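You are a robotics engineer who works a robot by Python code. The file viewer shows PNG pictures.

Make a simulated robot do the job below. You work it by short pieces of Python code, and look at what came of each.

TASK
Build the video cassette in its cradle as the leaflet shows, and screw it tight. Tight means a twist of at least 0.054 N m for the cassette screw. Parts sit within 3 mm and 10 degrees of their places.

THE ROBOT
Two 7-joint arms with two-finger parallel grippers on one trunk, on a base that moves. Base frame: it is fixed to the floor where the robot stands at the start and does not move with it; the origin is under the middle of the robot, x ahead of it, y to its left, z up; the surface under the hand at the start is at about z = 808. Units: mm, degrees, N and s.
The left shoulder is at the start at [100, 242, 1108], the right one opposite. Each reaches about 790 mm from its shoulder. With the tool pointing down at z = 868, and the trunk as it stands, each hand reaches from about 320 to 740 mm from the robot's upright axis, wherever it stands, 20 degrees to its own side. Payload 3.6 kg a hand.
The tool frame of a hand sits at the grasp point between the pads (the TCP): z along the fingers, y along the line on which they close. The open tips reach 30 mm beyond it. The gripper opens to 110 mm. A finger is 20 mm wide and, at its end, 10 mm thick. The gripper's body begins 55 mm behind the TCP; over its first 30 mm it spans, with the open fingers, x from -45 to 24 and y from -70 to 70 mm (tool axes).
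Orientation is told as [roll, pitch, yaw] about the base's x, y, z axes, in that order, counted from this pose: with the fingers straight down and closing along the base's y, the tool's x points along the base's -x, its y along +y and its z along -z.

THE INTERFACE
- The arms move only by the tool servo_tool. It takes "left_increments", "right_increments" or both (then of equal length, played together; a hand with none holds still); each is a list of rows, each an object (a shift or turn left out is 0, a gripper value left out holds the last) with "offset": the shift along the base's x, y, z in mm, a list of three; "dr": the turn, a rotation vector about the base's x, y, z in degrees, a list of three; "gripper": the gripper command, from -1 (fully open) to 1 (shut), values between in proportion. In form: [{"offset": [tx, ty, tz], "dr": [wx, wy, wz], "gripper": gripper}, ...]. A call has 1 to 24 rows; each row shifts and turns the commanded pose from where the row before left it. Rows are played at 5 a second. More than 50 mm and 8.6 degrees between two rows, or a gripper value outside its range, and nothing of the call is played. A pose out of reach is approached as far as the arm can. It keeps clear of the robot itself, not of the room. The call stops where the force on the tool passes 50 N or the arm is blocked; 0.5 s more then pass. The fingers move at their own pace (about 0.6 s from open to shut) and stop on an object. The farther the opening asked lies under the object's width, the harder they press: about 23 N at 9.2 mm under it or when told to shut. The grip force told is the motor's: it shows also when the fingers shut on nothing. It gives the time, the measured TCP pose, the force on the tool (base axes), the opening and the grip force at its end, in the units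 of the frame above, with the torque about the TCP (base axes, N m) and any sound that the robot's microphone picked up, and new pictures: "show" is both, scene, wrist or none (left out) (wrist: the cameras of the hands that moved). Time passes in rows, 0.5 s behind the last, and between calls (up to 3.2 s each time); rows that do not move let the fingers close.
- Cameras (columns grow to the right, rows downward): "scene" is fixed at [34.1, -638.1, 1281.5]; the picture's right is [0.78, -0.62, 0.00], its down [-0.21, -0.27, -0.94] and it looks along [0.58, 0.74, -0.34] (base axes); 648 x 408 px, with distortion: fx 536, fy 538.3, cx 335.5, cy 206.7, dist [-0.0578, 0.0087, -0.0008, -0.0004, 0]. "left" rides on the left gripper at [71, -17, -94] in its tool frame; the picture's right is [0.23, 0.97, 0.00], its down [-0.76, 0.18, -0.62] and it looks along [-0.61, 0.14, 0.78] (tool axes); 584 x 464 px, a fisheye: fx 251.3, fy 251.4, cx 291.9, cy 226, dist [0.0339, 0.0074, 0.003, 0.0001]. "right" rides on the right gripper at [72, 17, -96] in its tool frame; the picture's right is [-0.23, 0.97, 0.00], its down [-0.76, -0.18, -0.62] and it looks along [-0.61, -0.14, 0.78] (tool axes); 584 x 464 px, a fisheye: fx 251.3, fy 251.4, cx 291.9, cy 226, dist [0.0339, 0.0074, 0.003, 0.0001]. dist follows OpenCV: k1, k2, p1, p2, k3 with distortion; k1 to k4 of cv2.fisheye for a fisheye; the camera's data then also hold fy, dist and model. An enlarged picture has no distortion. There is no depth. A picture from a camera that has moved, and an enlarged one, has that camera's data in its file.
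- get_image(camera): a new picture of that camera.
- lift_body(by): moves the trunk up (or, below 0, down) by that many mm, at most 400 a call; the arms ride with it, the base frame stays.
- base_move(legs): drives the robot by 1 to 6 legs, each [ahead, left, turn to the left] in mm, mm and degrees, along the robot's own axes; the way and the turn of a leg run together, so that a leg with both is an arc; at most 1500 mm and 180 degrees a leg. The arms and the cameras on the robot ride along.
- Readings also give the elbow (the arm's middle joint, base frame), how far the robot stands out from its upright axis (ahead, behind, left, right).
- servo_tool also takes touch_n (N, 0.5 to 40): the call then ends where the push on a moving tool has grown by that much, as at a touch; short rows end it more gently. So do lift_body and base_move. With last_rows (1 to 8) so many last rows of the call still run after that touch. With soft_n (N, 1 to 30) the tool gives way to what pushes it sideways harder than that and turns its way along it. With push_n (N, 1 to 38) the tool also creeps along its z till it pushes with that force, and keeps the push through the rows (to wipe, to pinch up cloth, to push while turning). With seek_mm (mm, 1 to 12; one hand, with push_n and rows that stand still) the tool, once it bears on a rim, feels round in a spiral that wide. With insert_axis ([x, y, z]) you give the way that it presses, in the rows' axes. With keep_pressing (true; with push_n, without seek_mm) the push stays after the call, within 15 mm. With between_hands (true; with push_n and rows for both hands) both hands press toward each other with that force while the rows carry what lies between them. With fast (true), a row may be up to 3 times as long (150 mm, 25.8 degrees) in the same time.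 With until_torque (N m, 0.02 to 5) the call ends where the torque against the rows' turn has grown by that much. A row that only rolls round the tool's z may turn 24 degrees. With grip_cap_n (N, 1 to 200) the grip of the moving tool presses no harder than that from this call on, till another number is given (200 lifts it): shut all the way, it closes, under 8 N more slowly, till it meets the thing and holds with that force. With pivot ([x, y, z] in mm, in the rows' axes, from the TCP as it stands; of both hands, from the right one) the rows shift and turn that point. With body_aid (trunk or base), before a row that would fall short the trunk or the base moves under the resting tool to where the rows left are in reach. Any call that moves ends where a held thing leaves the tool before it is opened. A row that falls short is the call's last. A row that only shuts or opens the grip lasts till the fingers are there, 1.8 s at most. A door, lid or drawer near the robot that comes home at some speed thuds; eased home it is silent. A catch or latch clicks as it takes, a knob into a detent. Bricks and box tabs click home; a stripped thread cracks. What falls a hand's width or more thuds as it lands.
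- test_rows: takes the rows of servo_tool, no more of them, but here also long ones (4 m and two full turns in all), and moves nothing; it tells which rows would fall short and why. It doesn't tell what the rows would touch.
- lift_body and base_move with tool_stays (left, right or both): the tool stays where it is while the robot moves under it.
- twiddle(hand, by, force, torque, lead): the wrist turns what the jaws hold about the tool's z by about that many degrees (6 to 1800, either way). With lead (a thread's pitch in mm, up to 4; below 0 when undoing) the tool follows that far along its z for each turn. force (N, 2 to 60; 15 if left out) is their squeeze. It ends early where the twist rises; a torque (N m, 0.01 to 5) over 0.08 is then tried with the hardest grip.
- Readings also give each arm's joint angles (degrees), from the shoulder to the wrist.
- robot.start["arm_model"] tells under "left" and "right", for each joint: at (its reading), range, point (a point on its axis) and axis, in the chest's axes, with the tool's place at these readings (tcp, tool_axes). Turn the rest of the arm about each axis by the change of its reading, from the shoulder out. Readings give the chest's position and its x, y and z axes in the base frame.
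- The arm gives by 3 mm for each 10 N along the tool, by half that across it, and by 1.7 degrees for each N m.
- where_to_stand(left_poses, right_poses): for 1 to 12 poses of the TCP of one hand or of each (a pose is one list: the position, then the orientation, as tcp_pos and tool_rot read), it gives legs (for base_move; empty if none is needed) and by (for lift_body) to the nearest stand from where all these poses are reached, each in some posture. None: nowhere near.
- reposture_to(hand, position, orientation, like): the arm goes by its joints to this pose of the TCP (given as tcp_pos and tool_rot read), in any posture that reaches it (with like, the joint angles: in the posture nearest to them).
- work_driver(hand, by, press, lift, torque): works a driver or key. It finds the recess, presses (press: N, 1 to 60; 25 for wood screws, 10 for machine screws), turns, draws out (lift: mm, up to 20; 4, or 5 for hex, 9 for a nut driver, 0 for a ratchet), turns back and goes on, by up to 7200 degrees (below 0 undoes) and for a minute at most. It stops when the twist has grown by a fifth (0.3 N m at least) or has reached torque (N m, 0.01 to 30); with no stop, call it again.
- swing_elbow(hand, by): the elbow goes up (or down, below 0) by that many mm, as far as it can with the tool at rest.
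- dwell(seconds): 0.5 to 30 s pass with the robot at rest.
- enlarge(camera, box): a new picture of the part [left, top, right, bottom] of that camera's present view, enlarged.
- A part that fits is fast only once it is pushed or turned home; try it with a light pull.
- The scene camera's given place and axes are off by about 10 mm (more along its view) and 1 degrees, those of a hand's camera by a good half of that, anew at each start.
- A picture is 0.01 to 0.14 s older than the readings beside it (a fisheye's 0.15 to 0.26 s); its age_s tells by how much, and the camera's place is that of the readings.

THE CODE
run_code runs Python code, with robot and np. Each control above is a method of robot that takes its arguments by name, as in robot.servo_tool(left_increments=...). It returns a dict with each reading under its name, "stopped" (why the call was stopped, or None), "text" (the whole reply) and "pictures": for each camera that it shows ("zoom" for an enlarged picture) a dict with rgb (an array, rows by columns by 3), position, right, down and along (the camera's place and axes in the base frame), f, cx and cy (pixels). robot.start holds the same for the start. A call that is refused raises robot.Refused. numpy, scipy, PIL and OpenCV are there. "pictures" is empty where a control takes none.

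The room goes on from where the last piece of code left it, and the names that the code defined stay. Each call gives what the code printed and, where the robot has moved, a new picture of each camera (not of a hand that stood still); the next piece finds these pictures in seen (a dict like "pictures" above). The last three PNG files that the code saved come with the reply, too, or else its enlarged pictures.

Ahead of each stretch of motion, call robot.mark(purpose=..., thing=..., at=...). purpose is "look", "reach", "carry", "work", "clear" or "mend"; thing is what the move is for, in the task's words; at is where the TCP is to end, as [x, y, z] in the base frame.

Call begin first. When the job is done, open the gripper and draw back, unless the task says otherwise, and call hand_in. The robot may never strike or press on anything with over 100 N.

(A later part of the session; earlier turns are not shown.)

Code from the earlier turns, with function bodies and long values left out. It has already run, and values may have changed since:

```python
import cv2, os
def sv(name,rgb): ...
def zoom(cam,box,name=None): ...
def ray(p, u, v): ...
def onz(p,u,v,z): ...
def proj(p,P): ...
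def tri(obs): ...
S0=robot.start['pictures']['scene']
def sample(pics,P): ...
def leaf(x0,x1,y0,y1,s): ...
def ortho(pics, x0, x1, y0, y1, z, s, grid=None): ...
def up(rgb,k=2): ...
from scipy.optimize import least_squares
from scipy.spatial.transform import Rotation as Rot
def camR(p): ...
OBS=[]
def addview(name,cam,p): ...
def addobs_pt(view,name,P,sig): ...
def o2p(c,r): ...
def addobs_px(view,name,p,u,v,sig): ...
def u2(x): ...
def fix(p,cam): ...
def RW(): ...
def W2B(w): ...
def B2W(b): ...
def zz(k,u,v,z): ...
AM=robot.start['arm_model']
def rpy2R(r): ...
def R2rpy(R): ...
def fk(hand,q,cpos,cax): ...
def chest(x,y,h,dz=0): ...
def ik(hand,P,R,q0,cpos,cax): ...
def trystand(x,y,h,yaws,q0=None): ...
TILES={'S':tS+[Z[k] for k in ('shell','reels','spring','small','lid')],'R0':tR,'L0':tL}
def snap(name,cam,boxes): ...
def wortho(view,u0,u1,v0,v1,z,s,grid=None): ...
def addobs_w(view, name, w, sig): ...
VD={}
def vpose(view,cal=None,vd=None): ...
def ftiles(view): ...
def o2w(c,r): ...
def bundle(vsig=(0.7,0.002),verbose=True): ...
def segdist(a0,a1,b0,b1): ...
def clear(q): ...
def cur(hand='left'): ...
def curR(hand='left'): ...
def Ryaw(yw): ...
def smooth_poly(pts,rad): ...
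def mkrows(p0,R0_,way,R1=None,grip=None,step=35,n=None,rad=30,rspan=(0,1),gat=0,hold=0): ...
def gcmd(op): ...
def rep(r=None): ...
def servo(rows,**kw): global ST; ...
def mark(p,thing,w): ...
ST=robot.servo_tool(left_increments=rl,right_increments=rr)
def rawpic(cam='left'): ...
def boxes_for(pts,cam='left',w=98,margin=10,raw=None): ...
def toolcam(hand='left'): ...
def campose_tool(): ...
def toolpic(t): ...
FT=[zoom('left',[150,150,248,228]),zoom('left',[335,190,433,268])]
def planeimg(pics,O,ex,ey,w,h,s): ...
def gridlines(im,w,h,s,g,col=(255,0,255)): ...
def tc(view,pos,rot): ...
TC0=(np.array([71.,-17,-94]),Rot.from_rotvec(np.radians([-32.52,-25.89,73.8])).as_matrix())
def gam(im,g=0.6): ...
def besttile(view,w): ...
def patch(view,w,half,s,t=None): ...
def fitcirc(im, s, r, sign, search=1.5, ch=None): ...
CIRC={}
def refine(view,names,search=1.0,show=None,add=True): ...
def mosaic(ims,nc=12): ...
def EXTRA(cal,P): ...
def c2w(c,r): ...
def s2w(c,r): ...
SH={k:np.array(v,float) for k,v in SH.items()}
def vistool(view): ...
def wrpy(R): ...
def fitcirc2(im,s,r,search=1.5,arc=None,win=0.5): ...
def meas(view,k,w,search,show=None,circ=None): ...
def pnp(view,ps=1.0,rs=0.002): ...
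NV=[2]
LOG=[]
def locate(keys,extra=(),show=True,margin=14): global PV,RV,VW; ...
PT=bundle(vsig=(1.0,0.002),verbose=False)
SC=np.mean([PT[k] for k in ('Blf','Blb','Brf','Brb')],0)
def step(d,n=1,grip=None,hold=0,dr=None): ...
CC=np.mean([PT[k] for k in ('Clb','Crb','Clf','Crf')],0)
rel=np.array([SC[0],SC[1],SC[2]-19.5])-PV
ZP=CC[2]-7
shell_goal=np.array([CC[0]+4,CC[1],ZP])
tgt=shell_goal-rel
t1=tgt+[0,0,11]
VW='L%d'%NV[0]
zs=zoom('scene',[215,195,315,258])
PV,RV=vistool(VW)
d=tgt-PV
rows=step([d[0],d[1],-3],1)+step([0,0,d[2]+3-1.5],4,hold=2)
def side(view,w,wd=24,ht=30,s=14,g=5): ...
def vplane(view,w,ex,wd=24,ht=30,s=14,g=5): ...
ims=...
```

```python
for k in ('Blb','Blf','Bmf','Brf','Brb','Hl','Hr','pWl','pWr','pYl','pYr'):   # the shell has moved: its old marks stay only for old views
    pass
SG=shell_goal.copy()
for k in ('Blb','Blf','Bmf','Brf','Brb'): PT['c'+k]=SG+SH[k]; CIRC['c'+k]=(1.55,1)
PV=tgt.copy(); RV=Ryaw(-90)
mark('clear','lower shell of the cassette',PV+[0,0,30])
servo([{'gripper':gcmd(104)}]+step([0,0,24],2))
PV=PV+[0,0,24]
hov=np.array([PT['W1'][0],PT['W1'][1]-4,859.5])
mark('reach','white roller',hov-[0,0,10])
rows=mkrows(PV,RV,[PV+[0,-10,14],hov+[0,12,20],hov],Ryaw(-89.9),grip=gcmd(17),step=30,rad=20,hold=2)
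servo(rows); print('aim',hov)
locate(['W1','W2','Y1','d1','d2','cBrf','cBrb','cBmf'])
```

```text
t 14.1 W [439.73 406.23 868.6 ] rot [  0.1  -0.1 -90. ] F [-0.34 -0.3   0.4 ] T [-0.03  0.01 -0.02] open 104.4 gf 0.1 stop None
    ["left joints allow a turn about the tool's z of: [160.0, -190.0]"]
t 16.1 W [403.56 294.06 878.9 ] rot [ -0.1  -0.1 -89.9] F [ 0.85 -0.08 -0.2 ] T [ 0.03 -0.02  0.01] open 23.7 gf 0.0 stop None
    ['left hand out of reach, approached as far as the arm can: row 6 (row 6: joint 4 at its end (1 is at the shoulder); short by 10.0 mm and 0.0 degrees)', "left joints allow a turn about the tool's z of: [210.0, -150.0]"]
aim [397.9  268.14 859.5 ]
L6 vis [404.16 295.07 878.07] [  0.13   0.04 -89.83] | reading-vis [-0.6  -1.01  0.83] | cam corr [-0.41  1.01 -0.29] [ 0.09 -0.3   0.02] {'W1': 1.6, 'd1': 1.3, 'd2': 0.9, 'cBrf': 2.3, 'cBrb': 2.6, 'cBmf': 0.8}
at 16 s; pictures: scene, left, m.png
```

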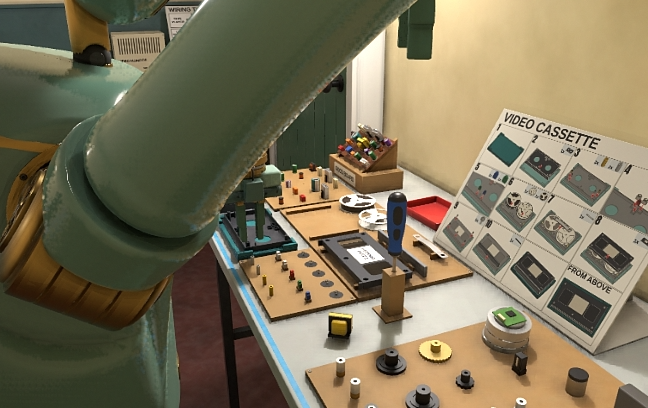

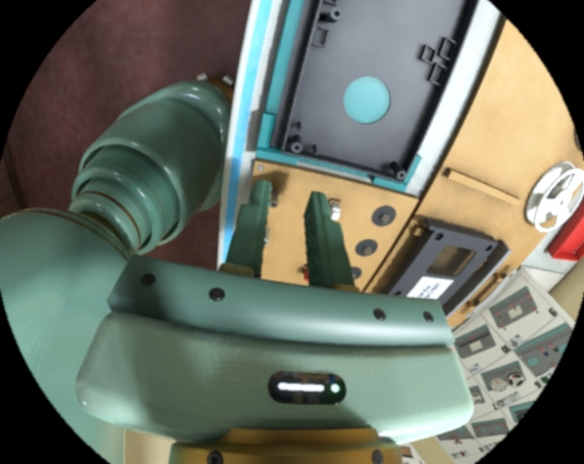

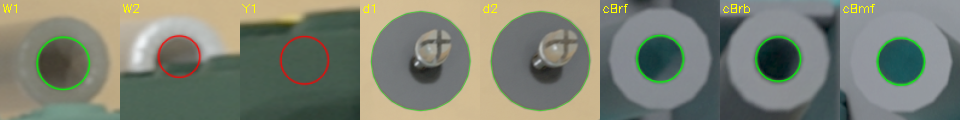

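```python
print(ST['left_joint angles'],B2W(ST['left_elbow']),ST['chest position'],ST['robot x, y, heading'])
q0=np.array(ST['left_joint angles']); cp,ca=np.array(ST['chest position']),np.array(ST['chest axes'])
print(B2W(fk('left',q0,cp,ca)[2]))
def ik2(P,R,q0,cp,ca):
    rg=np.array(AM['left']['range'])
    def f(q):
        p,Rt,_=fk('left',q,cp,ca)
        return np.concatenate([p-P,5*np.degrees(Rot.from_matrix(Rt@R.T).as_rotvec()),0.01*(q-q0)])
    s=least_squares(f,q0); return s.x,np.linalg.norm(s.fun[:6])
tests=dict(W1=[398,268,850],W1up=[398,268,880],W2up=[398,232,880],Y1up=[398,192,880],pWr=[402,338,870],drvR=[403,322,1030],reel1=[703,464,850],spring=[731,192,850])
for back,dz in ((0,0),(20,0),(40,0),(0,60),(0,120),(20,60)):
    c2=cp+W2B([-back,0,dz]); out={}
    for k,w in tests.items():
        q=q0.copy()
        for a in np.linspace(0.2,1,5): q,e=ik2(W2B(cur()*(1-a)+a*np.array(w)),Ryaw(-90),q,c2,ca)
        out[k]=(int(q[3]),round(float(e),1))
    print(back,dz,out)
print(robot.test_rows(left_increments=step(hov-PV,1))['text'])
```

```text
[48.7, 67.4, -40.1, 143.8, 124.3, -129.7, 23.0] [ 261.67  541.08 1007.8 ] [147.4, -20.9, 1111.2] [69.1, -6.6, -14.6]
[[ 165.84  191.29 1107.07]
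 [ 165.51  259.39 1107.06]
 [ 186.12  345.92 1077.88]
 [ 262.57  540.62 1008.81]
 [ 325.54  468.94 1023.95]
 [ 402.82  294.76 1069.18]
 [ 402.82  294.65 1014.19]]
0 0 {'W1': (143, 0.0), 'W1up': (145, 0.0), 'W2up': (145, 0.0), 'Y1up': (143, 0.0), 'pWr': (141, 0.0), 'drvR': (138, 0.0), 'reel1': (43, 0.0), 'spring': (46, 0.0)}
20 0 {'W1': (139, 0.0), 'W1up': (141, 0.0), 'W2up': (140, 0.0), 'Y1up': (139, 0.0), 'pWr': (137, 0.0), 'drvR': (134, 0.0), 'reel1': (25, 0.0), 'spring': (31, 0.0)}
40 0 {'W1': (135, 0.0), 'W1up': (136, 0.0), 'W2up': (136, 0.0), 'Y1up': (135, 0.0), 'pWr': (133, 0.0), 'drvR': (130, 0.0), 'reel1': (11, 11.4), 'spring': (11, 8.6)}
0 60 {'W1': (139, 0.0), 'W1up': (141, 0.0), 'W2up': (141, 0.0), 'Y1up': (140, 0.0), 'pWr': (137, 0.0), 'drvR': (142, 0.0), 'reel1': (35, 0.0), 'spring': (40, 0.0)}
0 120 {'W1': (131, 0.0), 'W1up': (135, 0.0), 'W2up': (135, 0.0), 'Y1up': (134, 0.0), 'pWr': (131, 0.0), 'drvR': (143, 0.0), 'reel1': (11, 1.8), 'spring': (22, 0.0)}
20 60 {'W1': (135, 0.0), 'W1up': (137, 0.0), 'W2up': (137, 0.0), 'Y1up': (136, 0.0), 'pWr': (134, 0.0), 'drvR': (138, 0.0), 'reel1': (11, 3.9), 'spring': (12, 0.3)}
left hand would fall short: row 1 (row 1: joint 4 at its end (1 is at the shoulder); short by 22.0 mm and 0.0 degrees; the last pose is in reach with the trunk moved by 50.0 mm; with body_aid the robot looks for a place from which the rows are in reach)
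at 16 s; pictures: scene
```

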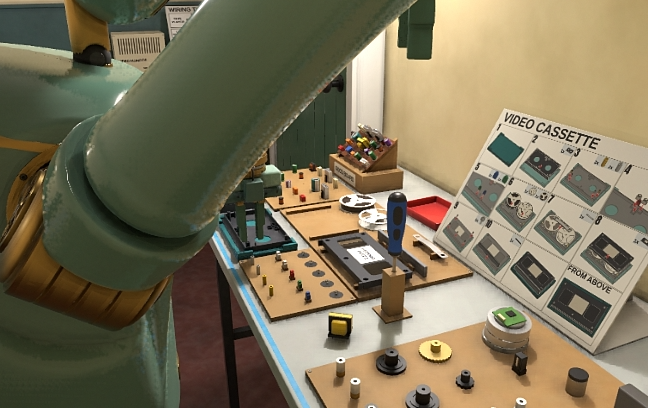

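```python
mark('reach','white roller',hov-[0,0,10])
p_before=cur()
ST=robot.lift_body(by=70,tool_stays='left'); rep(); print(ST['left_joint angles'],ST['chest position'],ST['chest axes'],ST['trunk travel left (down, up)'])
rows=mkrows(PV,RV,[hov+[0,6,12],hov],Ryaw(-89.9),grip=gcmd(17),step=14,rad=20,hold=2)
tr=robot.test_rows(left_increments=rows)['text']; print(tr)
if 'every row' in tr:
    servo(rows); print('aim',hov,ST['left_joint angles'])
    locate(['W1','d1','d2','cBrf','cBrb','cBmf'])
```

```text
t 18.1 W [403.2  293.86 878.9 ] rot [ -0.1  -0.1 -89.9] F [ 0.95 -0.06  0.2 ] T [ 0.01  0.01 -0.02] open 17.4 gf 0.0 stop None
[32.2, 60.4, -38.7, 134.9, 106.7, -125.5, 11.9] [122.1, -14.1, 1179.7] [[0.9559, -0.2494, -0.1549], [0.2524, 0.9676, -0.0001], [0.1499, -0.039, 0.9879]] [-295.0, 468.0]
every row is in reach
t 19.3 W [397.89 265.95 860.6 ] rot [ -0.1  -0.1 -89.9] F [ 0.49 -0.28  0.2 ] T [-0.01  0.01  0.01] open 17.4 gf 0.0 stop None
    ["left joints allow a turn about the tool's z of: [200.0, -160.0]"]
aim [397.9  268.14 859.5 ] [32.7, 55.4, -43.7, 134.8, 102.7, -127.2, 16.4]
L7 vis [398.31 267.72 860.01] [  0.24   0.01 -89.71] | reading-vis [-0.42 -1.77  0.59] | cam corr [ 1.01  1.5  -0.35] [-0.06 -0.37  0.07] {'W1': 1.7, 'd1': 1.2, 'd2': 0.2, 'cBrf': 2.0, 'cBrb': 1.9}
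at 19 s; pictures: scene, right, left, m.png
```

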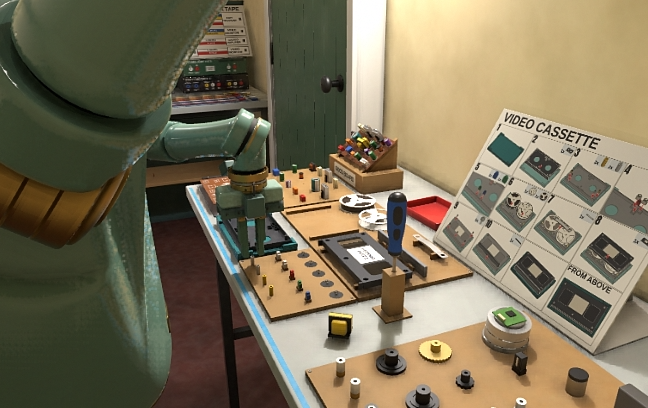

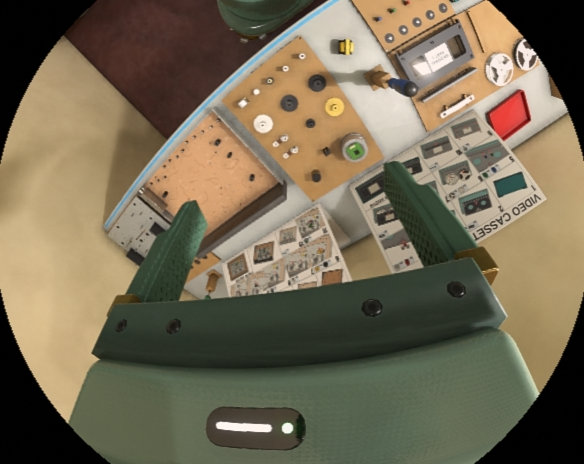

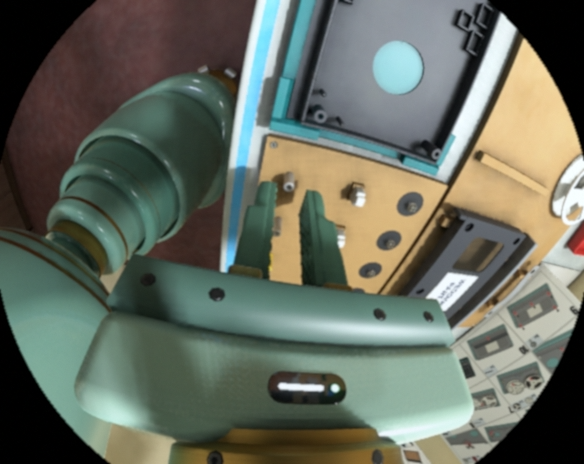

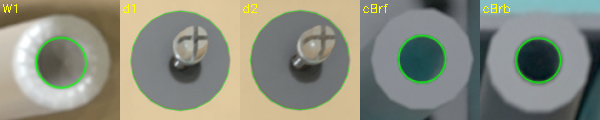

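```python
snap('S2','scene',[[215,205,311,265],[235,235,331,295]])
sh=[]
for k in ('cBrf','cBrb','cBlb','cBmf','d1','d2','d3','W2','Y1','Y2'):
    m=meas('S2',k,PT[k],1.0,sh)
    if m is not None: addobs_w('S2',k,m,0.00012)
sv('m.png',mosaic(sh,10))
def rebundle(**kw):
    global PT
    new=bundle(vsig=(1.0,0.002),**kw); PT={**PT,**new}
rebundle()
for k in ('cBrf','cBrb','cBmf','W1','d1','Clb','Crf'): print(k,PT[k],(PT[k]-SH[k[1:]]) if k[0]=='c' else '')
PV,RV=vistool(VW); print(PV,wrpy(RV),campose_tool()[0],SG)
FT2=[zoom('left',[240,150,338,228])]
ims=[gridlines(planeimg([toolpic(t) for t in FT2],[0,0,z],[0,1,0],[-1,0,0],40,40,16),40,40,16,5) for z in (30,PV[2]-PT['W1'][2])]
sv('a.png',gam(np.hstack(ims),0.7))
```

```text
rms 0.4356421311899719 []
scene [-5.14 12.07  6.1 ] [-1.35 -0.52 -0.29]
left [  1.77  -2.03 -17.14] [ 0.22  0.44 -0.09]
right [ 2.05 -1.74  0.27] [ 0.37  0.36 -0.52]
R0 [ 0.49 -0.58 -1.06] [0.02 0.03 0.1 ]
L0 [-0.2   0.2  -0.46] [0.06 0.03 0.01]
L1 [-0.12 -0.41 -0.39] [-0.02 -0.06  0.09]
R1 [-0.33  0.81  0.99] [-0.02 -0.01 -0.07]
L2 [-0.67 -1.74 -0.63] [0.06 0.1  0.04]
L3 [-0.4   0.91  1.92] [ 0.02  0.02 -0.03]
L4 [-0.35 -0.51 -0.58] [-0.01  0.01  0.06]
L5 [ 0.29 -0.04  0.6 ] [-0.06 -0.   -0.11]
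L6 [-0.01  0.52 -0.14] [ 0.06 -0.06 -0.02]
L7 [1.74 0.52 0.32] [-0.01 -0.03 -0.02]
cBrf [402.85 322.64 831.78] [441.35 407.14 812.28]
cBrb [479.94 322.98 831.68] [441.44 407.48 812.18]
cBmf [404.7  407.03 831.32] [441.7  407.03 811.82]
W1 [397.33 271.91 825.31] 
d1 [497.31 272.32 808.4 ] 
Clb [496.35 509.11 819.12] 
Crf [377.15 304.79 819.23] 
[398.09 267.07 860.63] [ -0.11  -0.03 -89.8 ] [  83.37  -18.04 -106.13] [441.7  407.03 811.82]
at 19 s; pictures: m.png, a.png
```

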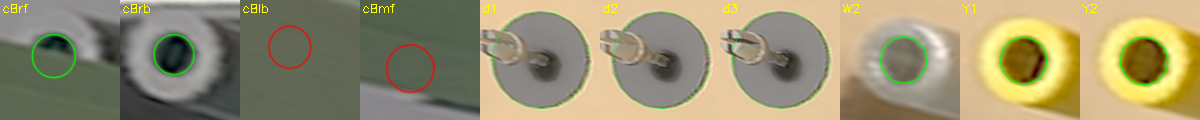

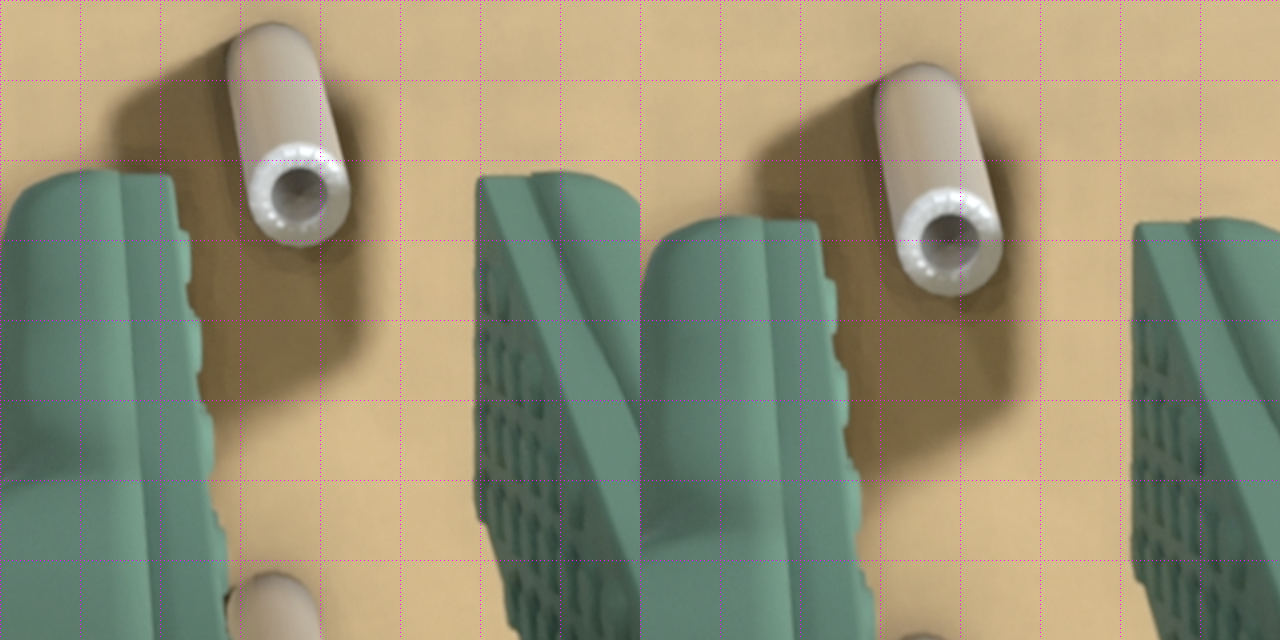

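```python
ims=[gridlines(planeimg([toolpic(t) for t in FT],[0,y,30],[0,1,0],[-1,0,0],16,30,24),16,30,24,5) for y in (-55,55)]+[gridlines(planeimg([toolpic(t) for t in FT2],[0,0,30],[0,1,0],[-1,0,0],26,30,24),26,30,24,5)]
sv('a.png',gam(np.hstack(ims),0.7)); CP_AT=campose_tool()
```

```text
at 19 s; pictures: a.png
```

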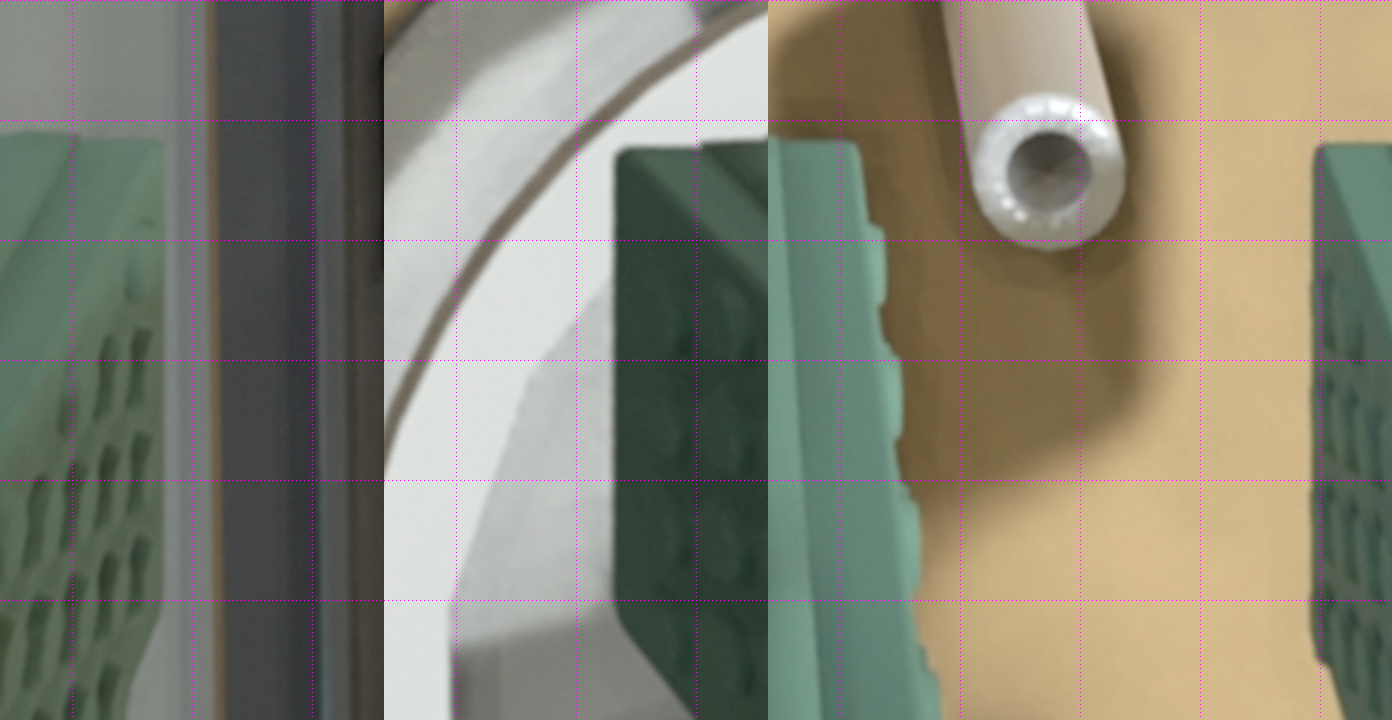

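```python
FP=[((9.21,-56.125),(9.65,-55.6)),((-10.42,-56.15),(-9.65,-55.6)),((8.83,56.58),(9.65,55.6)),((-10.33,56.55),(-9.65,55.6)),((9.125,-9.25),(9.65,-9.355)),((9.0,9.71),(9.65,9.355))]
FD=np.array([CP_AT[1].T@(np.array([a[0],a[1],30.])-CP_AT[0]) for a,b in FP]); FTG=np.array([b for a,b in FP])
def EXTRA(cal,P):
    zs=np.array([P[k][2] for k in ('d1','d2','d3','d4','d5')]); zb=np.array([P[k][2] for k in ('bs1','bs2','bs3','bs4')])
    o,R=TC0; c=cal['left']; o2=o+R@c[:3]; D=FD@(R@Rot.from_rotvec(c[3:]).as_matrix()).T; X=o2+D*((30-o2[2])/D[:,2])[:,None]
    return np.concatenate([(zs-zs.mean())/0.1,(zb-zb.mean())/0.3,[(np.linalg.norm(P['d1']-P['d5'])-160)/0.1],((X[:,:2]-FTG)/[0.4,0.1]).ravel()])
OBS[:]=[o for o in OBS if not(o[0]=='S2' and o[1]=='cBrf')]
rebundle()
for k in ('cBrf','cBrb','cBmf','W1','d1','Clb','Crf'): print(k,PT[k],(PT[k]-SH[k[1:]]) if k[0]=='c' else '')
PV,RV=vistool(VW); print(PV,wrpy(RV),campose_tool()[0],SG)
print([ (v,np.round(vistool(v)[0]-c,1)) for v,_,c,_ in LOG])
```

```text
rms 0.4318625711745649 []
scene [-4.42 13.61  6.65] [-1.35 -0.55 -0.29]
left [  1.69  -2.84 -15.49] [ 0.22  0.45 -0.11]
right [ 1.86 -2.48  1.8 ] [ 0.39  0.37 -0.54]
R0 [ 0.44 -0.63 -1.08] [0.02 0.03 0.09]
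L0 [-0.46 -0.07 -0.43] [ 0.05  0.04 -0.  ]
L1 [-0.39 -0.55 -0.38] [-0.02 -0.05  0.08]
R1 [-0.27  0.84  0.94] [-0.02 -0.01 -0.07]
L2 [-0.6  -1.61 -0.61] [0.06 0.1  0.04]
L3 [-0.35  1.04  1.94] [ 0.02  0.01 -0.03]
L4 [-0.3  -0.38 -0.56] [-0.    0.01  0.06]
L5 [0.36 0.02 0.62] [-0.06 -0.   -0.11]
L6 [ 0.21  0.62 -0.16] [ 0.05 -0.06 -0.04]
L7 [1.86 0.5  0.31] [-0.   -0.04 -0.01]
cBrf [403.13 322.13 829.26] [441.63 406.63 809.76]
cBrb [480.04 322.71 829.95] [441.54 407.21 810.45]
cBmf [404.7  407.03 831.32] [441.7  407.03 811.82]
W1 [397.48 271.65 823.59] 
d1 [497.43 272.09 806.67] 
Clb [496.37 508.82 817.38] 
Crf [377.28 304.51 817.51] 
[398.24 267.11 860.6 ] [ -0.1   -0.02 -89.8 ] [  82.96  -18.04 -104.33] [441.7  407.03 811.82]
[('L3', array([ 0.6, -0.3,  1. ])), ('L4', array([ 0.9,  1. , -0.9])), ('L5', array([ 0.3,  1. , -0.1])), ('L6', array([ 0.6,  0.4, -0.6])), ('L7', array([0.4, 1.2, 0. ]))]
at 19 s; pictures: none, as the robot has not moved
```

```python
ZVIS=28.6
def rigid2(A,B):
    a=A-A.mean(0); b=B-B.mean(0); t=np.arctan2((a[:,0]*b[:,1]-a[:,1]*b[:,0]).sum(),(a[:,:2]*b[:,:2]).sum())
    R=Rot.from_euler('z',t).as_matrix(); return R,B.mean(0)-R@A.mean(0),t
def EXTRA(cal,P):
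    zs=np.array([P[k][2] for k in ('d1','d2','d3','d4','d5')]); zb=np.array([P[k][2] for k in ('bs1','bs2','bs3','bs4')])
    o,R=TC0; c=cal['left']; o2=o+R@c[:3]; D=FD@(R@Rot.from_rotvec(c[3:]).as_matrix()).T; X=o2+D*((ZVIS-o2[2])/D[:,2])[:,None]
    r=[(zs-zs.mean())/0.1,(zb-zb.mean())/0.3,[(np.linalg.norm(P['d1']-P['d5'])-160)/0.1],((X[:,:2]-FTG)/[0.4,0.1]).ravel()]
    ks=[k for k in SH if 'c'+k in P]
    if len(ks)>1:
        A=np.array([SH[k] for k in ks]); B=np.array([P['c'+k] for k in ks]); R_,t,_=rigid2(A,B); r+=[((A@R_.T+t-B)/0.06).ravel(),[(t[2]-zs.mean()-3.9)/0.2]]
    return np.concatenate(r)
def update_shell():
    global SG,SR
    cnt={}
    for o in OBS: cnt[o[1]]=cnt.get(o[1],0)+1
    ks=[k for k in SH if cnt.get('c'+k,0)>1]
    SR,SG,t=rigid2(np.array([SH[k] for k in ks]),np.array([PT['c'+k] for k in ks]))
    for k in SH:
        if k not in ks: PT['c'+k]=SR@SH[k]+SG
    print('shell',SG,np.degrees(t))
rebundle(verbose=False); update_shell()
PV,RV=vistool(VW); print(PV,wrpy(RV),campose_tool()[0],PT['W1'],PT['d1'])
tgt=np.array([PT['W1'][0],PT['W1'][1]-4,PT['W1'][2]-5.5+30]); d=tgt-PV; print(d)
assert np.abs(d[:2]).max()<2
servo(step([d[0],d[1],d[2]*0.6],1)+step([0,0,d[2]*0.4],1,hold=1)+[{'gripper':1.0}],grip_cap_n=18)
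locate(['d1','d2','cBrf','cBrb'],extra=[PT['W1']])
def toolview(zs,view=None,w=30,s=16,c=(0,0)):
    ts=[toolpic(t) for t in TILES[view or VW]]
    return np.hstack([gam(gridlines(planeimg(ts,[c[0],c[1],z],[0,1,0],[-1,0,0],w,w,s),w,w,s,5),0.7) for z in zs])
print('roller top in tool',RV.T@W2B(PT['W1']-PV))
sv('a.png',toolview([PV[2]-PT['W1'][2],PV[2]-PT['W1'][2]+17]))
```

```text
shell [441.1  407.03 811.87] 0.287713975842916
[398.24 267.16 860.61] [ -0.11  -0.02 -89.81] [  82.94  -18.03 -105.74] [397.48 271.66 824.97] [497.43 272.1  808.04]
[ -0.76   0.51 -11.14]
t 21.0 W [396.17 267.36 851.4 ] rot [  0.   -0.2 -90. ] F [ 2.39 -0.81  1.  ] T [-0.07 -0.07  0.01] open 5.2 gf 23.2 stop None
    ["left joints allow a turn about the tool's z of: [200.0, -160.0]"]
L8 vis [396.93 267.29 849.46] [  0.07  -0.08 -89.83] | reading-vis [-0.76  0.07  1.94] | cam corr [1.12 0.25 0.47] [0.11 0.   0.04] {'d1': 0.8, 'd2': 0.1, 'cBrf': 0.3, 'cBrb': 0.8}
roller top in tool [ 4.4   0.53 24.48]
at 21 s; pictures: scene, left, m.png, a.png
```

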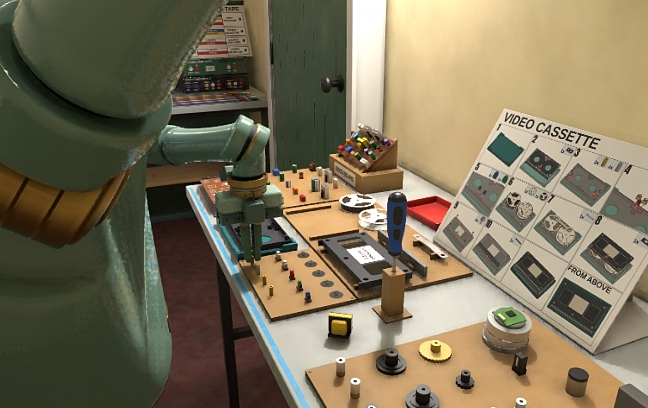

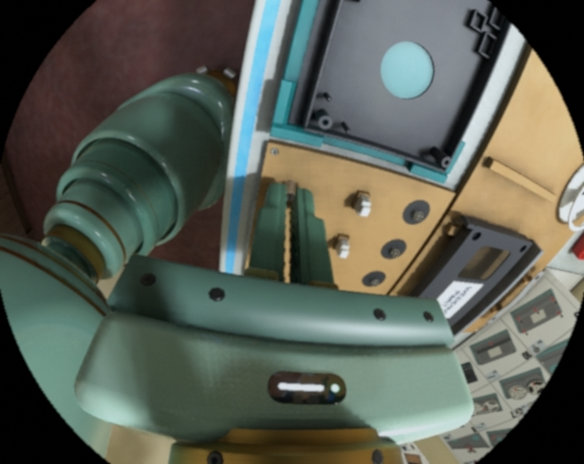

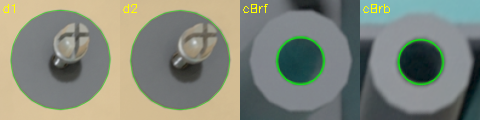

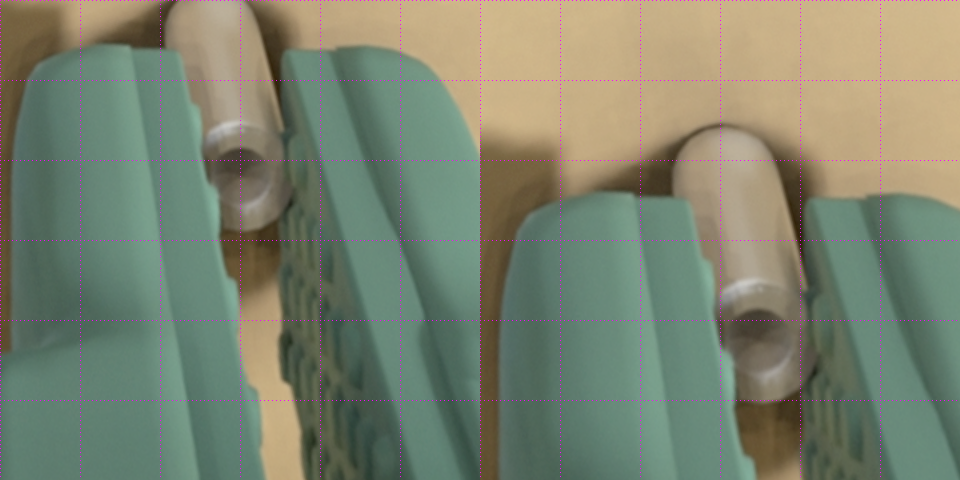

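```python
def held_circle(c0,r,arc=(195,345),search=1.0,view=None):
    ts=[toolpic(t) for t in TILES[view or VW]]; half=r+search+2
    best=max(ts,key=lambda t:(lambda uv:min(uv[0],t['rgb'].shape[1]-uv[0],uv[1],t['rgb'].shape[0]-uv[1]))(proj(t,np.array(c0,float))))
    im=planeimg([best],c0,[0,1,0],[-1,0,0],2*half,2*half,16)
    d,rr,e,sc=fitcirc2(im,16,r,search,arc,win=0.3); n=im.shape[0]; im=gam(im).copy()
    cv2.circle(im,(int((n/2-d[1]*16)*16),int((n/2-d[0]*16)*16)),int(rr*16*16),(0,255,0),1,cv2.LINE_AA,4)
    return np.array([c0[0]+d[0],c0[1]-d[1],c0[2]]),rr,e,im
HB,rr,e,im=held_circle([4,0.2,41.5],3.2); print(HB,rr,e)
def tcp_for(pt,held,R): return np.array(pt,float)-B2W(R@np.array(held,float))
Rg=Ryaw(-89.9)
pin=PT['cpWl']; hov=tcp_for(pin+[0,0,2.5],HB,Rg)
mark('carry','white roller',hov-[0,0,17])
rows=mkrows(PV,RV,[PV+[0.4,0,40],hov+[0,0,17],hov],Rg,step=32,rad=14,hold=2,n=16)
servo(rows); print('aim',hov)
locate(['cBlf','cBlb','cBmf','cBrb'],extra=[pin])
HB,rr,e,im=held_circle(HB,3.2); print(HB,rr,e); 
print('offset pin - roller bottom',PT['cpWl']-(PV+B2W(RV@HB)))
def scenez(w,half=16,s=14):
    f=fix(S0,'scene'); u,v=proj(f,W2B(w)); t=fix(zoom('scene',[u-48,v-30,u+48,v+30]),'scene')
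    o=t['position']; P=W2B(w); d=P-o; d[2]=0; d/=np.linalg.norm(d); ex=np.array([d[1],-d[0],0])
    return gridlines(gam(planeimg([t],P,ex,[0,0,-1],2*half,2*half,s),0.7),2*half,2*half,s,5)
sv('a.png',np.hstack([toolview([HB[2]],w=32,s=14),scenez(pin)]))
```

```text
[ 3.88  0.26 41.5 ] 3.214231633608131 0.04856629146288771
t 24.7 W [400.85 476.91 873.1 ] rot [ -0.1  -0.1 -89.9] F [-0.43 -0.73  0.1 ] T [-0.02 -0.03  0.  ] open 5.2 gf 22.8 stop None
    ["left joints allow a turn about the tool's z of: [130.0, -220.0]"]
aim [400.88 475.95 872.57]
L9 vis [401.67 477.53 871.79] [ -0.11  -0.02 -89.88] | reading-vis [-0.82 -0.62  1.31] | cam corr [ 0.38 -0.66 -0.61] [-0.    0.03  0.05] {'cBlf': 0.3, 'cBlb': 0.4}
[ 3.81  0.18 41.5 ] 3.2630165921808003 0.019263056884323948
offset pin - roller bottom [-0.63 -1.5  -1.72]
at 25 s; pictures: scene, left, m.png, a.png
```

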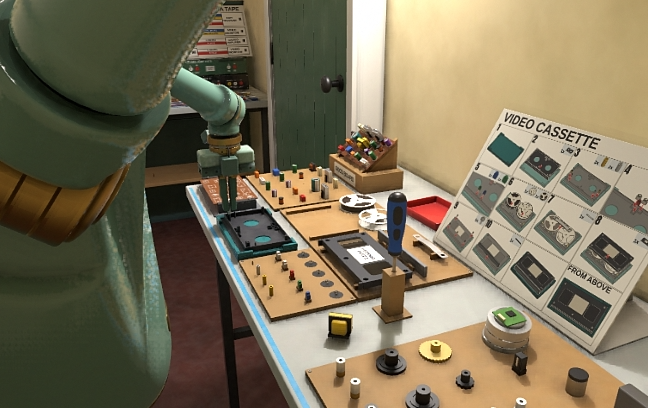

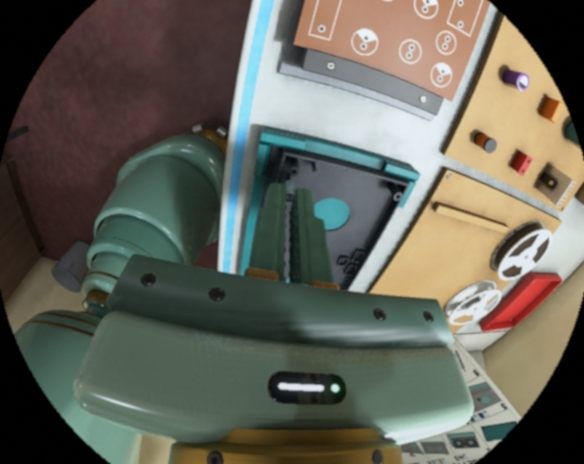

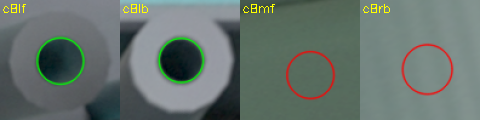

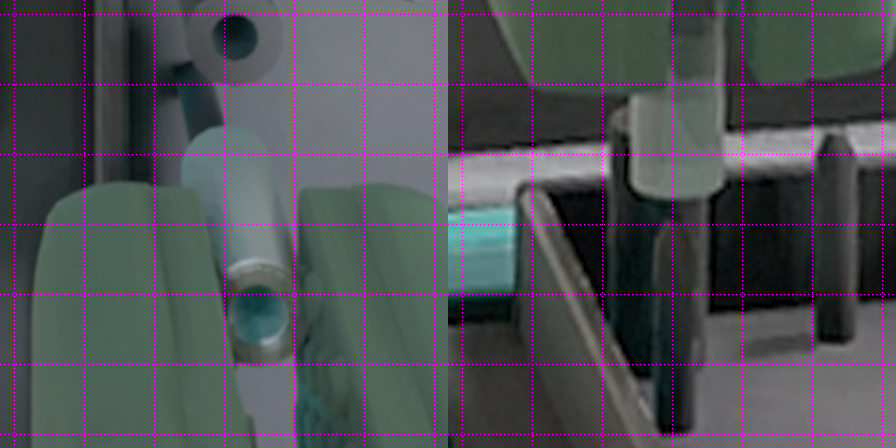

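```python
def insert(d_lat,depth,tn=3.5,over=0.8,n=5):
    rows=step([d_lat[0],d_lat[1],0],1)+step([0,0,-2.0],1)+step([0,0,-(depth+over-2.0)],n-1,hold=2)
    return servo(rows,touch_n=tn)
off=PT['cpWl']-(PV+B2W(RV@HB)); depth=(PV+B2W(RV@HB))[2]-(SG[2]+2); print(off,depth)
insert(off,depth)
locate(['cBlf','cBlb'],extra=[pin],show=False)
print('roller bottom',PV+B2W(RV@HB),'pin',PT['cpWl'],'floor',SG[2]+2)
sv('a.png',np.hstack([toolview([24.5],w=32,s=14),scenez(pin-[0,0,4])]))
```

```text
[-0.63 -1.5  -1.72] 16.416195562290113
t 26.0 W [399.59 473.47 871.7 ] rot [ -0.1  -0.1 -89.9] F [0.75 0.3  0.3 ] T [ 0.05  0.01 -0.01] open 5.2 gf 22.9 stop stopped in row 4 (left hand): the force on the tool changed by as much as was asked; the commanded pose now lies on the row's line, as far along as the tool got
    ["left joints allow a turn about the tool's z of: [130.0, -280.0]", "stopped in row 4 (left hand): the force on the tool changed by as much as was asked; the commanded pose now lies on the row's line, as far along as the tool got"]
L10 vis [401.21 474.14 869.69] [ -0.06  -0.05 -89.82] | reading-vis [-1.62 -0.67  2.01] | cam corr [-0.99 -0.7  -0.06] [-0.01  0.03 -0.02] {'cBlf': 0.0, 'cBlb': 0.1}
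roller bottom [401.33 477.91 828.18] pin [401.13 479.83 828.57] floor 813.8672395685247
at 26 s; pictures: scene, left, a.png
```

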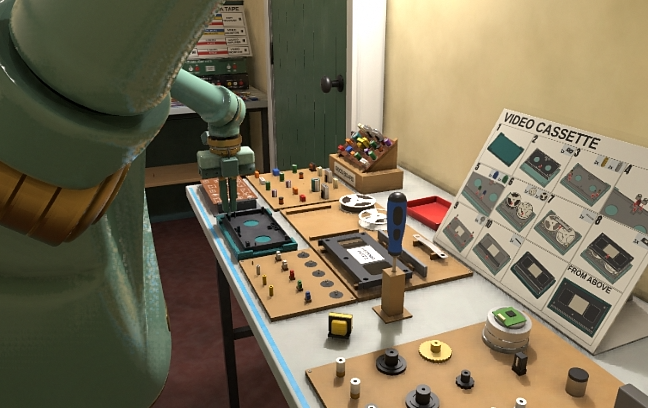

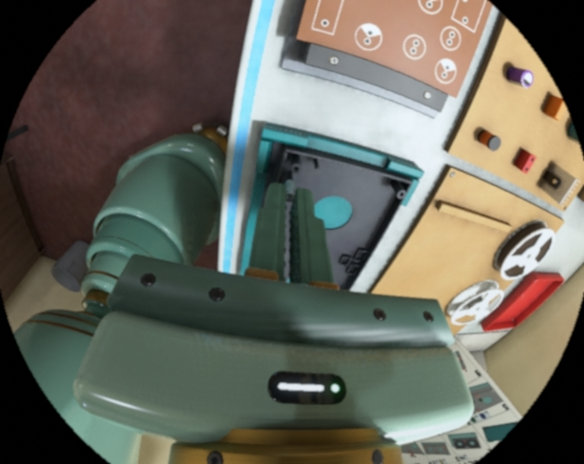

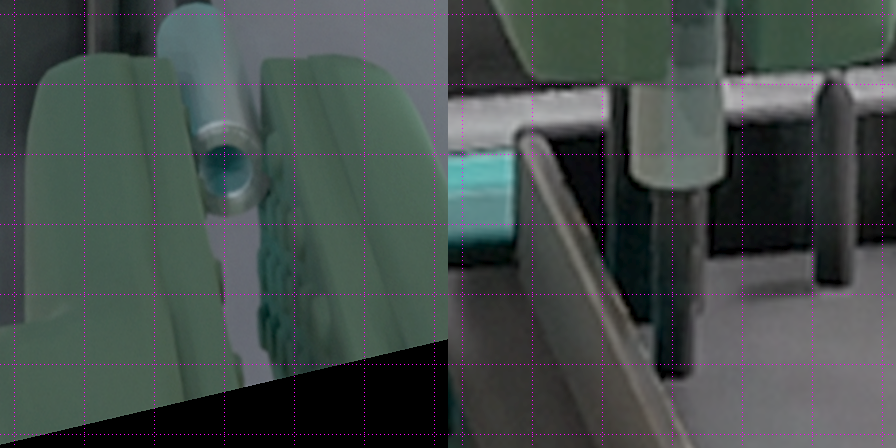

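```python
mark('mend','white roller',tcp_for(pin+[0,0,1],HB,Rg))
off=PT['cpWl']-(PV+B2W(RV@HB)); print(off); P0=PV.copy()
servo(step([0,0,1.2],1)+step([off[0],off[1],0],1,hold=2))
locate(['cBlf','cBlb'],extra=[pin],show=False); print('moved',PV-P0,ST['left_joint angles'])
ST=robot.dwell(seconds=1.0); rep()
locate(['cBlf','cBlb'],extra=[pin],show=False); print('moved',PV-P0,ST['left_joint angles'])
HB,rr,e,im=held_circle(HB,3.2); print(HB,rr,e); 
print('offset pin - roller bottom',PT['cpWl']-(PV+B2W(RV@HB)))
sv('a.png',np.hstack([toolview([HB[2]],w=32,s=14),scenez(pin)]))
```

```text
[-0.19  1.91  0.38]
t 26.8 W [399.34 477.54 871.5 ] rot [ -0.1  -0.2 -89.9] F [ 0.21 -0.77 -0.4 ] T [-0.   -0.03 -0.02] open 5.2 gf 22.6 stop None
    ["left joints allow a turn about the tool's z of: [130.0, -220.0]"]
L11 vis [400.3  476.44 870.92] [ -0.01  -0.19 -89.85] | reading-vis [-0.96  1.1   0.58] | cam corr [ 0.05 -1.04 -0.62] [-0.01  0.03  0.  ] {'cBlf': 0.2, 'cBlb': 0.2}
moved [-0.91  2.29  1.23] [5.4, 98.0, -26.0, 118.4, 102.6, -71.1, -41.9]
t 27.8 W [399.34 477.54 871.6 ] rot [ -0.1  -0.1 -89.9] F [ 0.03 -0.1   0.2 ] T [ 0.   -0.01  0.  ] open 5.2 gf 22.1 stop None
L12 vis [400.28 476.81 870.87] [ -0.01  -0.16 -89.84] | reading-vis [-0.95  0.73  0.73] | cam corr [ 0.03 -0.73 -0.72] [-0.    0.04  0.01] {'cBlf': 0.2, 'cBlb': 0.3}
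moved [-0.93  2.67  1.18] [5.4, 98.0, -26.0, 118.4, 102.6, -71.1, -41.9]
[ 3.81  0.14 41.5 ] 3.25710946748987 0.01576018618768993
offset pin - roller bottom [ 0.73 -0.68 -0.79]
at 28 s; pictures: scene, a.png
```

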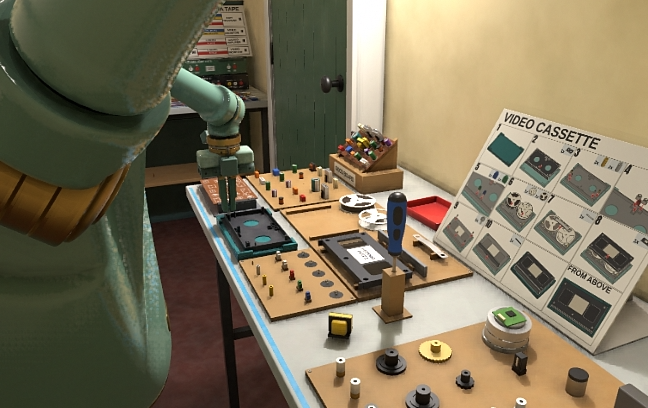

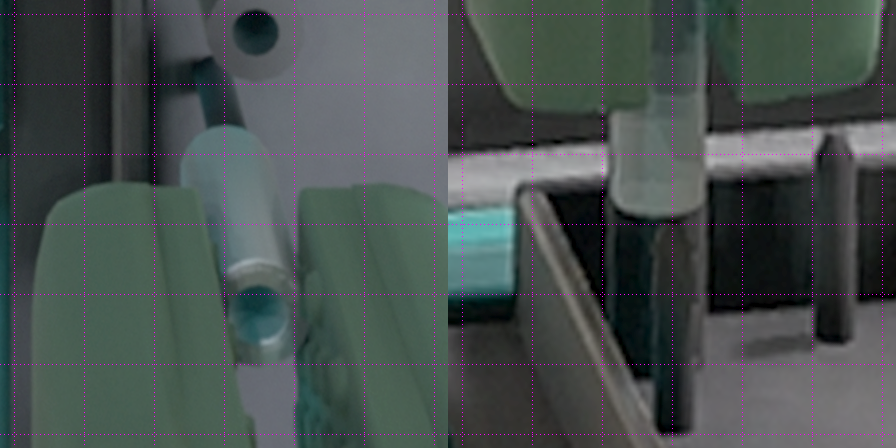

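```python
mark('carry','white roller',tcp_for([pin[0],pin[1],SG[2]+2],HB,Rg))
depth=(PV+B2W(RV@HB))[2]-(SG[2]+2)
rows=step([0.85,-0.6,0],1,hold=1)+step([0,0,-3],2)+step([0,0,-(depth+0.8-3)],4,hold=2)
servo(rows,touch_n=3.5)
locate(['cBlf','cBlb'],extra=[pin],show=False)
print('roller bottom',PV+B2W(RV@HB),'pin',PT['cpWl'],'floor',SG[2]+2)
sv('a.png',np.hstack([toolview([24.5],w=32,s=14),scenez(pin-[0,0,4])]))
```

```text
t 30.0 W [399.6  476.16 855.8 ] rot [ -0.1  -0.2 -89.9] F [-0.65 -0.28 -0.7 ] T [ 0.01 -0.03  0.  ] open 5.2 gf 23.0 stop None
    ["left joints allow a turn about the tool's z of: [130.0, -210.0]"]
L13 vis [401.63 475.68 854.69] [  0.04  -0.04 -89.88] | reading-vis [-2.04  0.48  1.11] | cam corr [ 0.79  0.08 -0.67] [-0.   -0.05 -0.08] {'cBlf': 0.4, 'cBlb': 0.5}
roller bottom [401.79 479.46 813.18] pin [401.13 479.83 828.57] floor 813.8672395685247
at 30 s; pictures: scene, left, a.png
```

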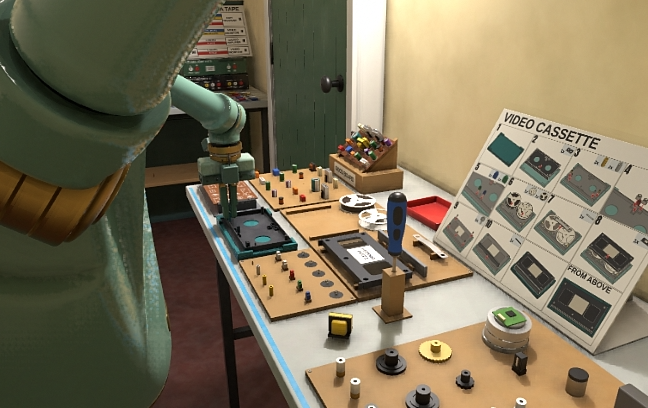

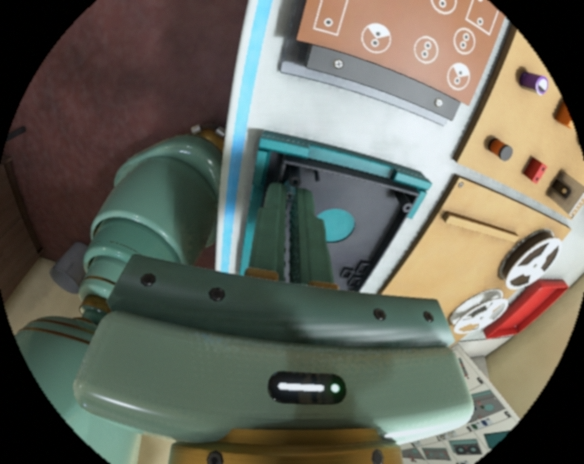

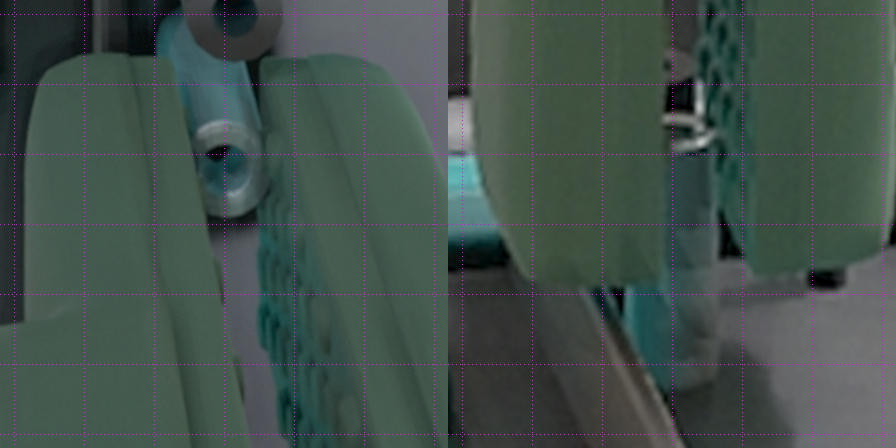

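```python
def travel(way,R1=None,grip=None,step_=34,hold=3,rad=16,slow=3,**kw):
    # flowing path with a slow last stretch, so that the arm has settled at the end
    global PV,RV
    way=[np.array(w,float) for w in way]; R1=RV if R1 is None else R1
    last=way[-1]-way[-2] if len(way)>1 else way[-1]-PV; L=np.linalg.norm(last); tail=last/L*min(4.0,L*0.4)
    rows=mkrows(PV,RV,way[:-1]+[way[-1]-tail],R1,grip=grip,step=step_,rad=rad,hold=hold+2,**kw)[:-(hold+2)]
    rows+=step(tail*0.65,1)+step(tail*0.35,1,hold=hold)
    assert max(np.linalg.norm(r_['offset']) for r_ in rows)<50
    tr=robot.test_rows(left_increments=rows)['text']
    assert 'every row' in tr,tr
    servo(rows); PV=way[-1].copy(); RV=R1; print('   aim',PV)
def release(op,up,press=0):
    global PV
    rows=(step([0,0,-press],1) if press else [])+[{'gripper':gcmd(op)}]+step([0,0,up*0.3],1)+step([0,0,up*0.7],1)
    servo(rows); PV=PV+[0,0,up-press]
mark('clear','white roller',PV+[0,0,20])
release(12,16,press=1.0)
hov=np.array([PT['W2'][0],PT['W2'][1]+3.5,859.0])
mark('reach','second white roller',hov-[0,0,9.5])
travel([PV+[0,-8,10],hov+[0,10,22],hov],Rg,grip=gcmd(15))
locate(['W2','d1','d2','d3','cBrf','cBrb'])
zs=zoom('scene',[205,195,301,255]); sv('a.png',gam(up(zs['rgb']),0.7))
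```

```text
t 31.4 W [399.6  476.16 870.6 ] rot [  0.   -0.1 -90.2] F [-0.05 -0.22 -1.3 ] T [0.   0.   0.02] open 11.9 gf 0.2 stop None
    ["left joints allow a turn about the tool's z of: [130.0, -220.0]"]
t 34.5 W [395.04 235.08 860.1 ] rot [ -0.1  -0.1 -90.1] F [-0.14 -0.24  0.2 ] T [ 0.01  0.   -0.01] open 14.8 gf 0.0 stop None
    ["left joints allow a turn about the tool's z of: [210.0, -150.0]"]
   aim [397.69 235.19 859.  ]
L14 vis [395.52 235.75 859.35] [ -0.17  -0.17 -90.07] | reading-vis [-0.48 -0.66  0.75] | cam corr [ 0.07  0.97 -0.14] [-0.1   0.08  0.02] {'W2': 1.9, 'd1': 0.9, 'd2': 0.3, 'd3': 1.0, 'cBrf': 0.6, 'cBrb': 1.1}
at 35 s; pictures: scene, left, m.png, a.png
```

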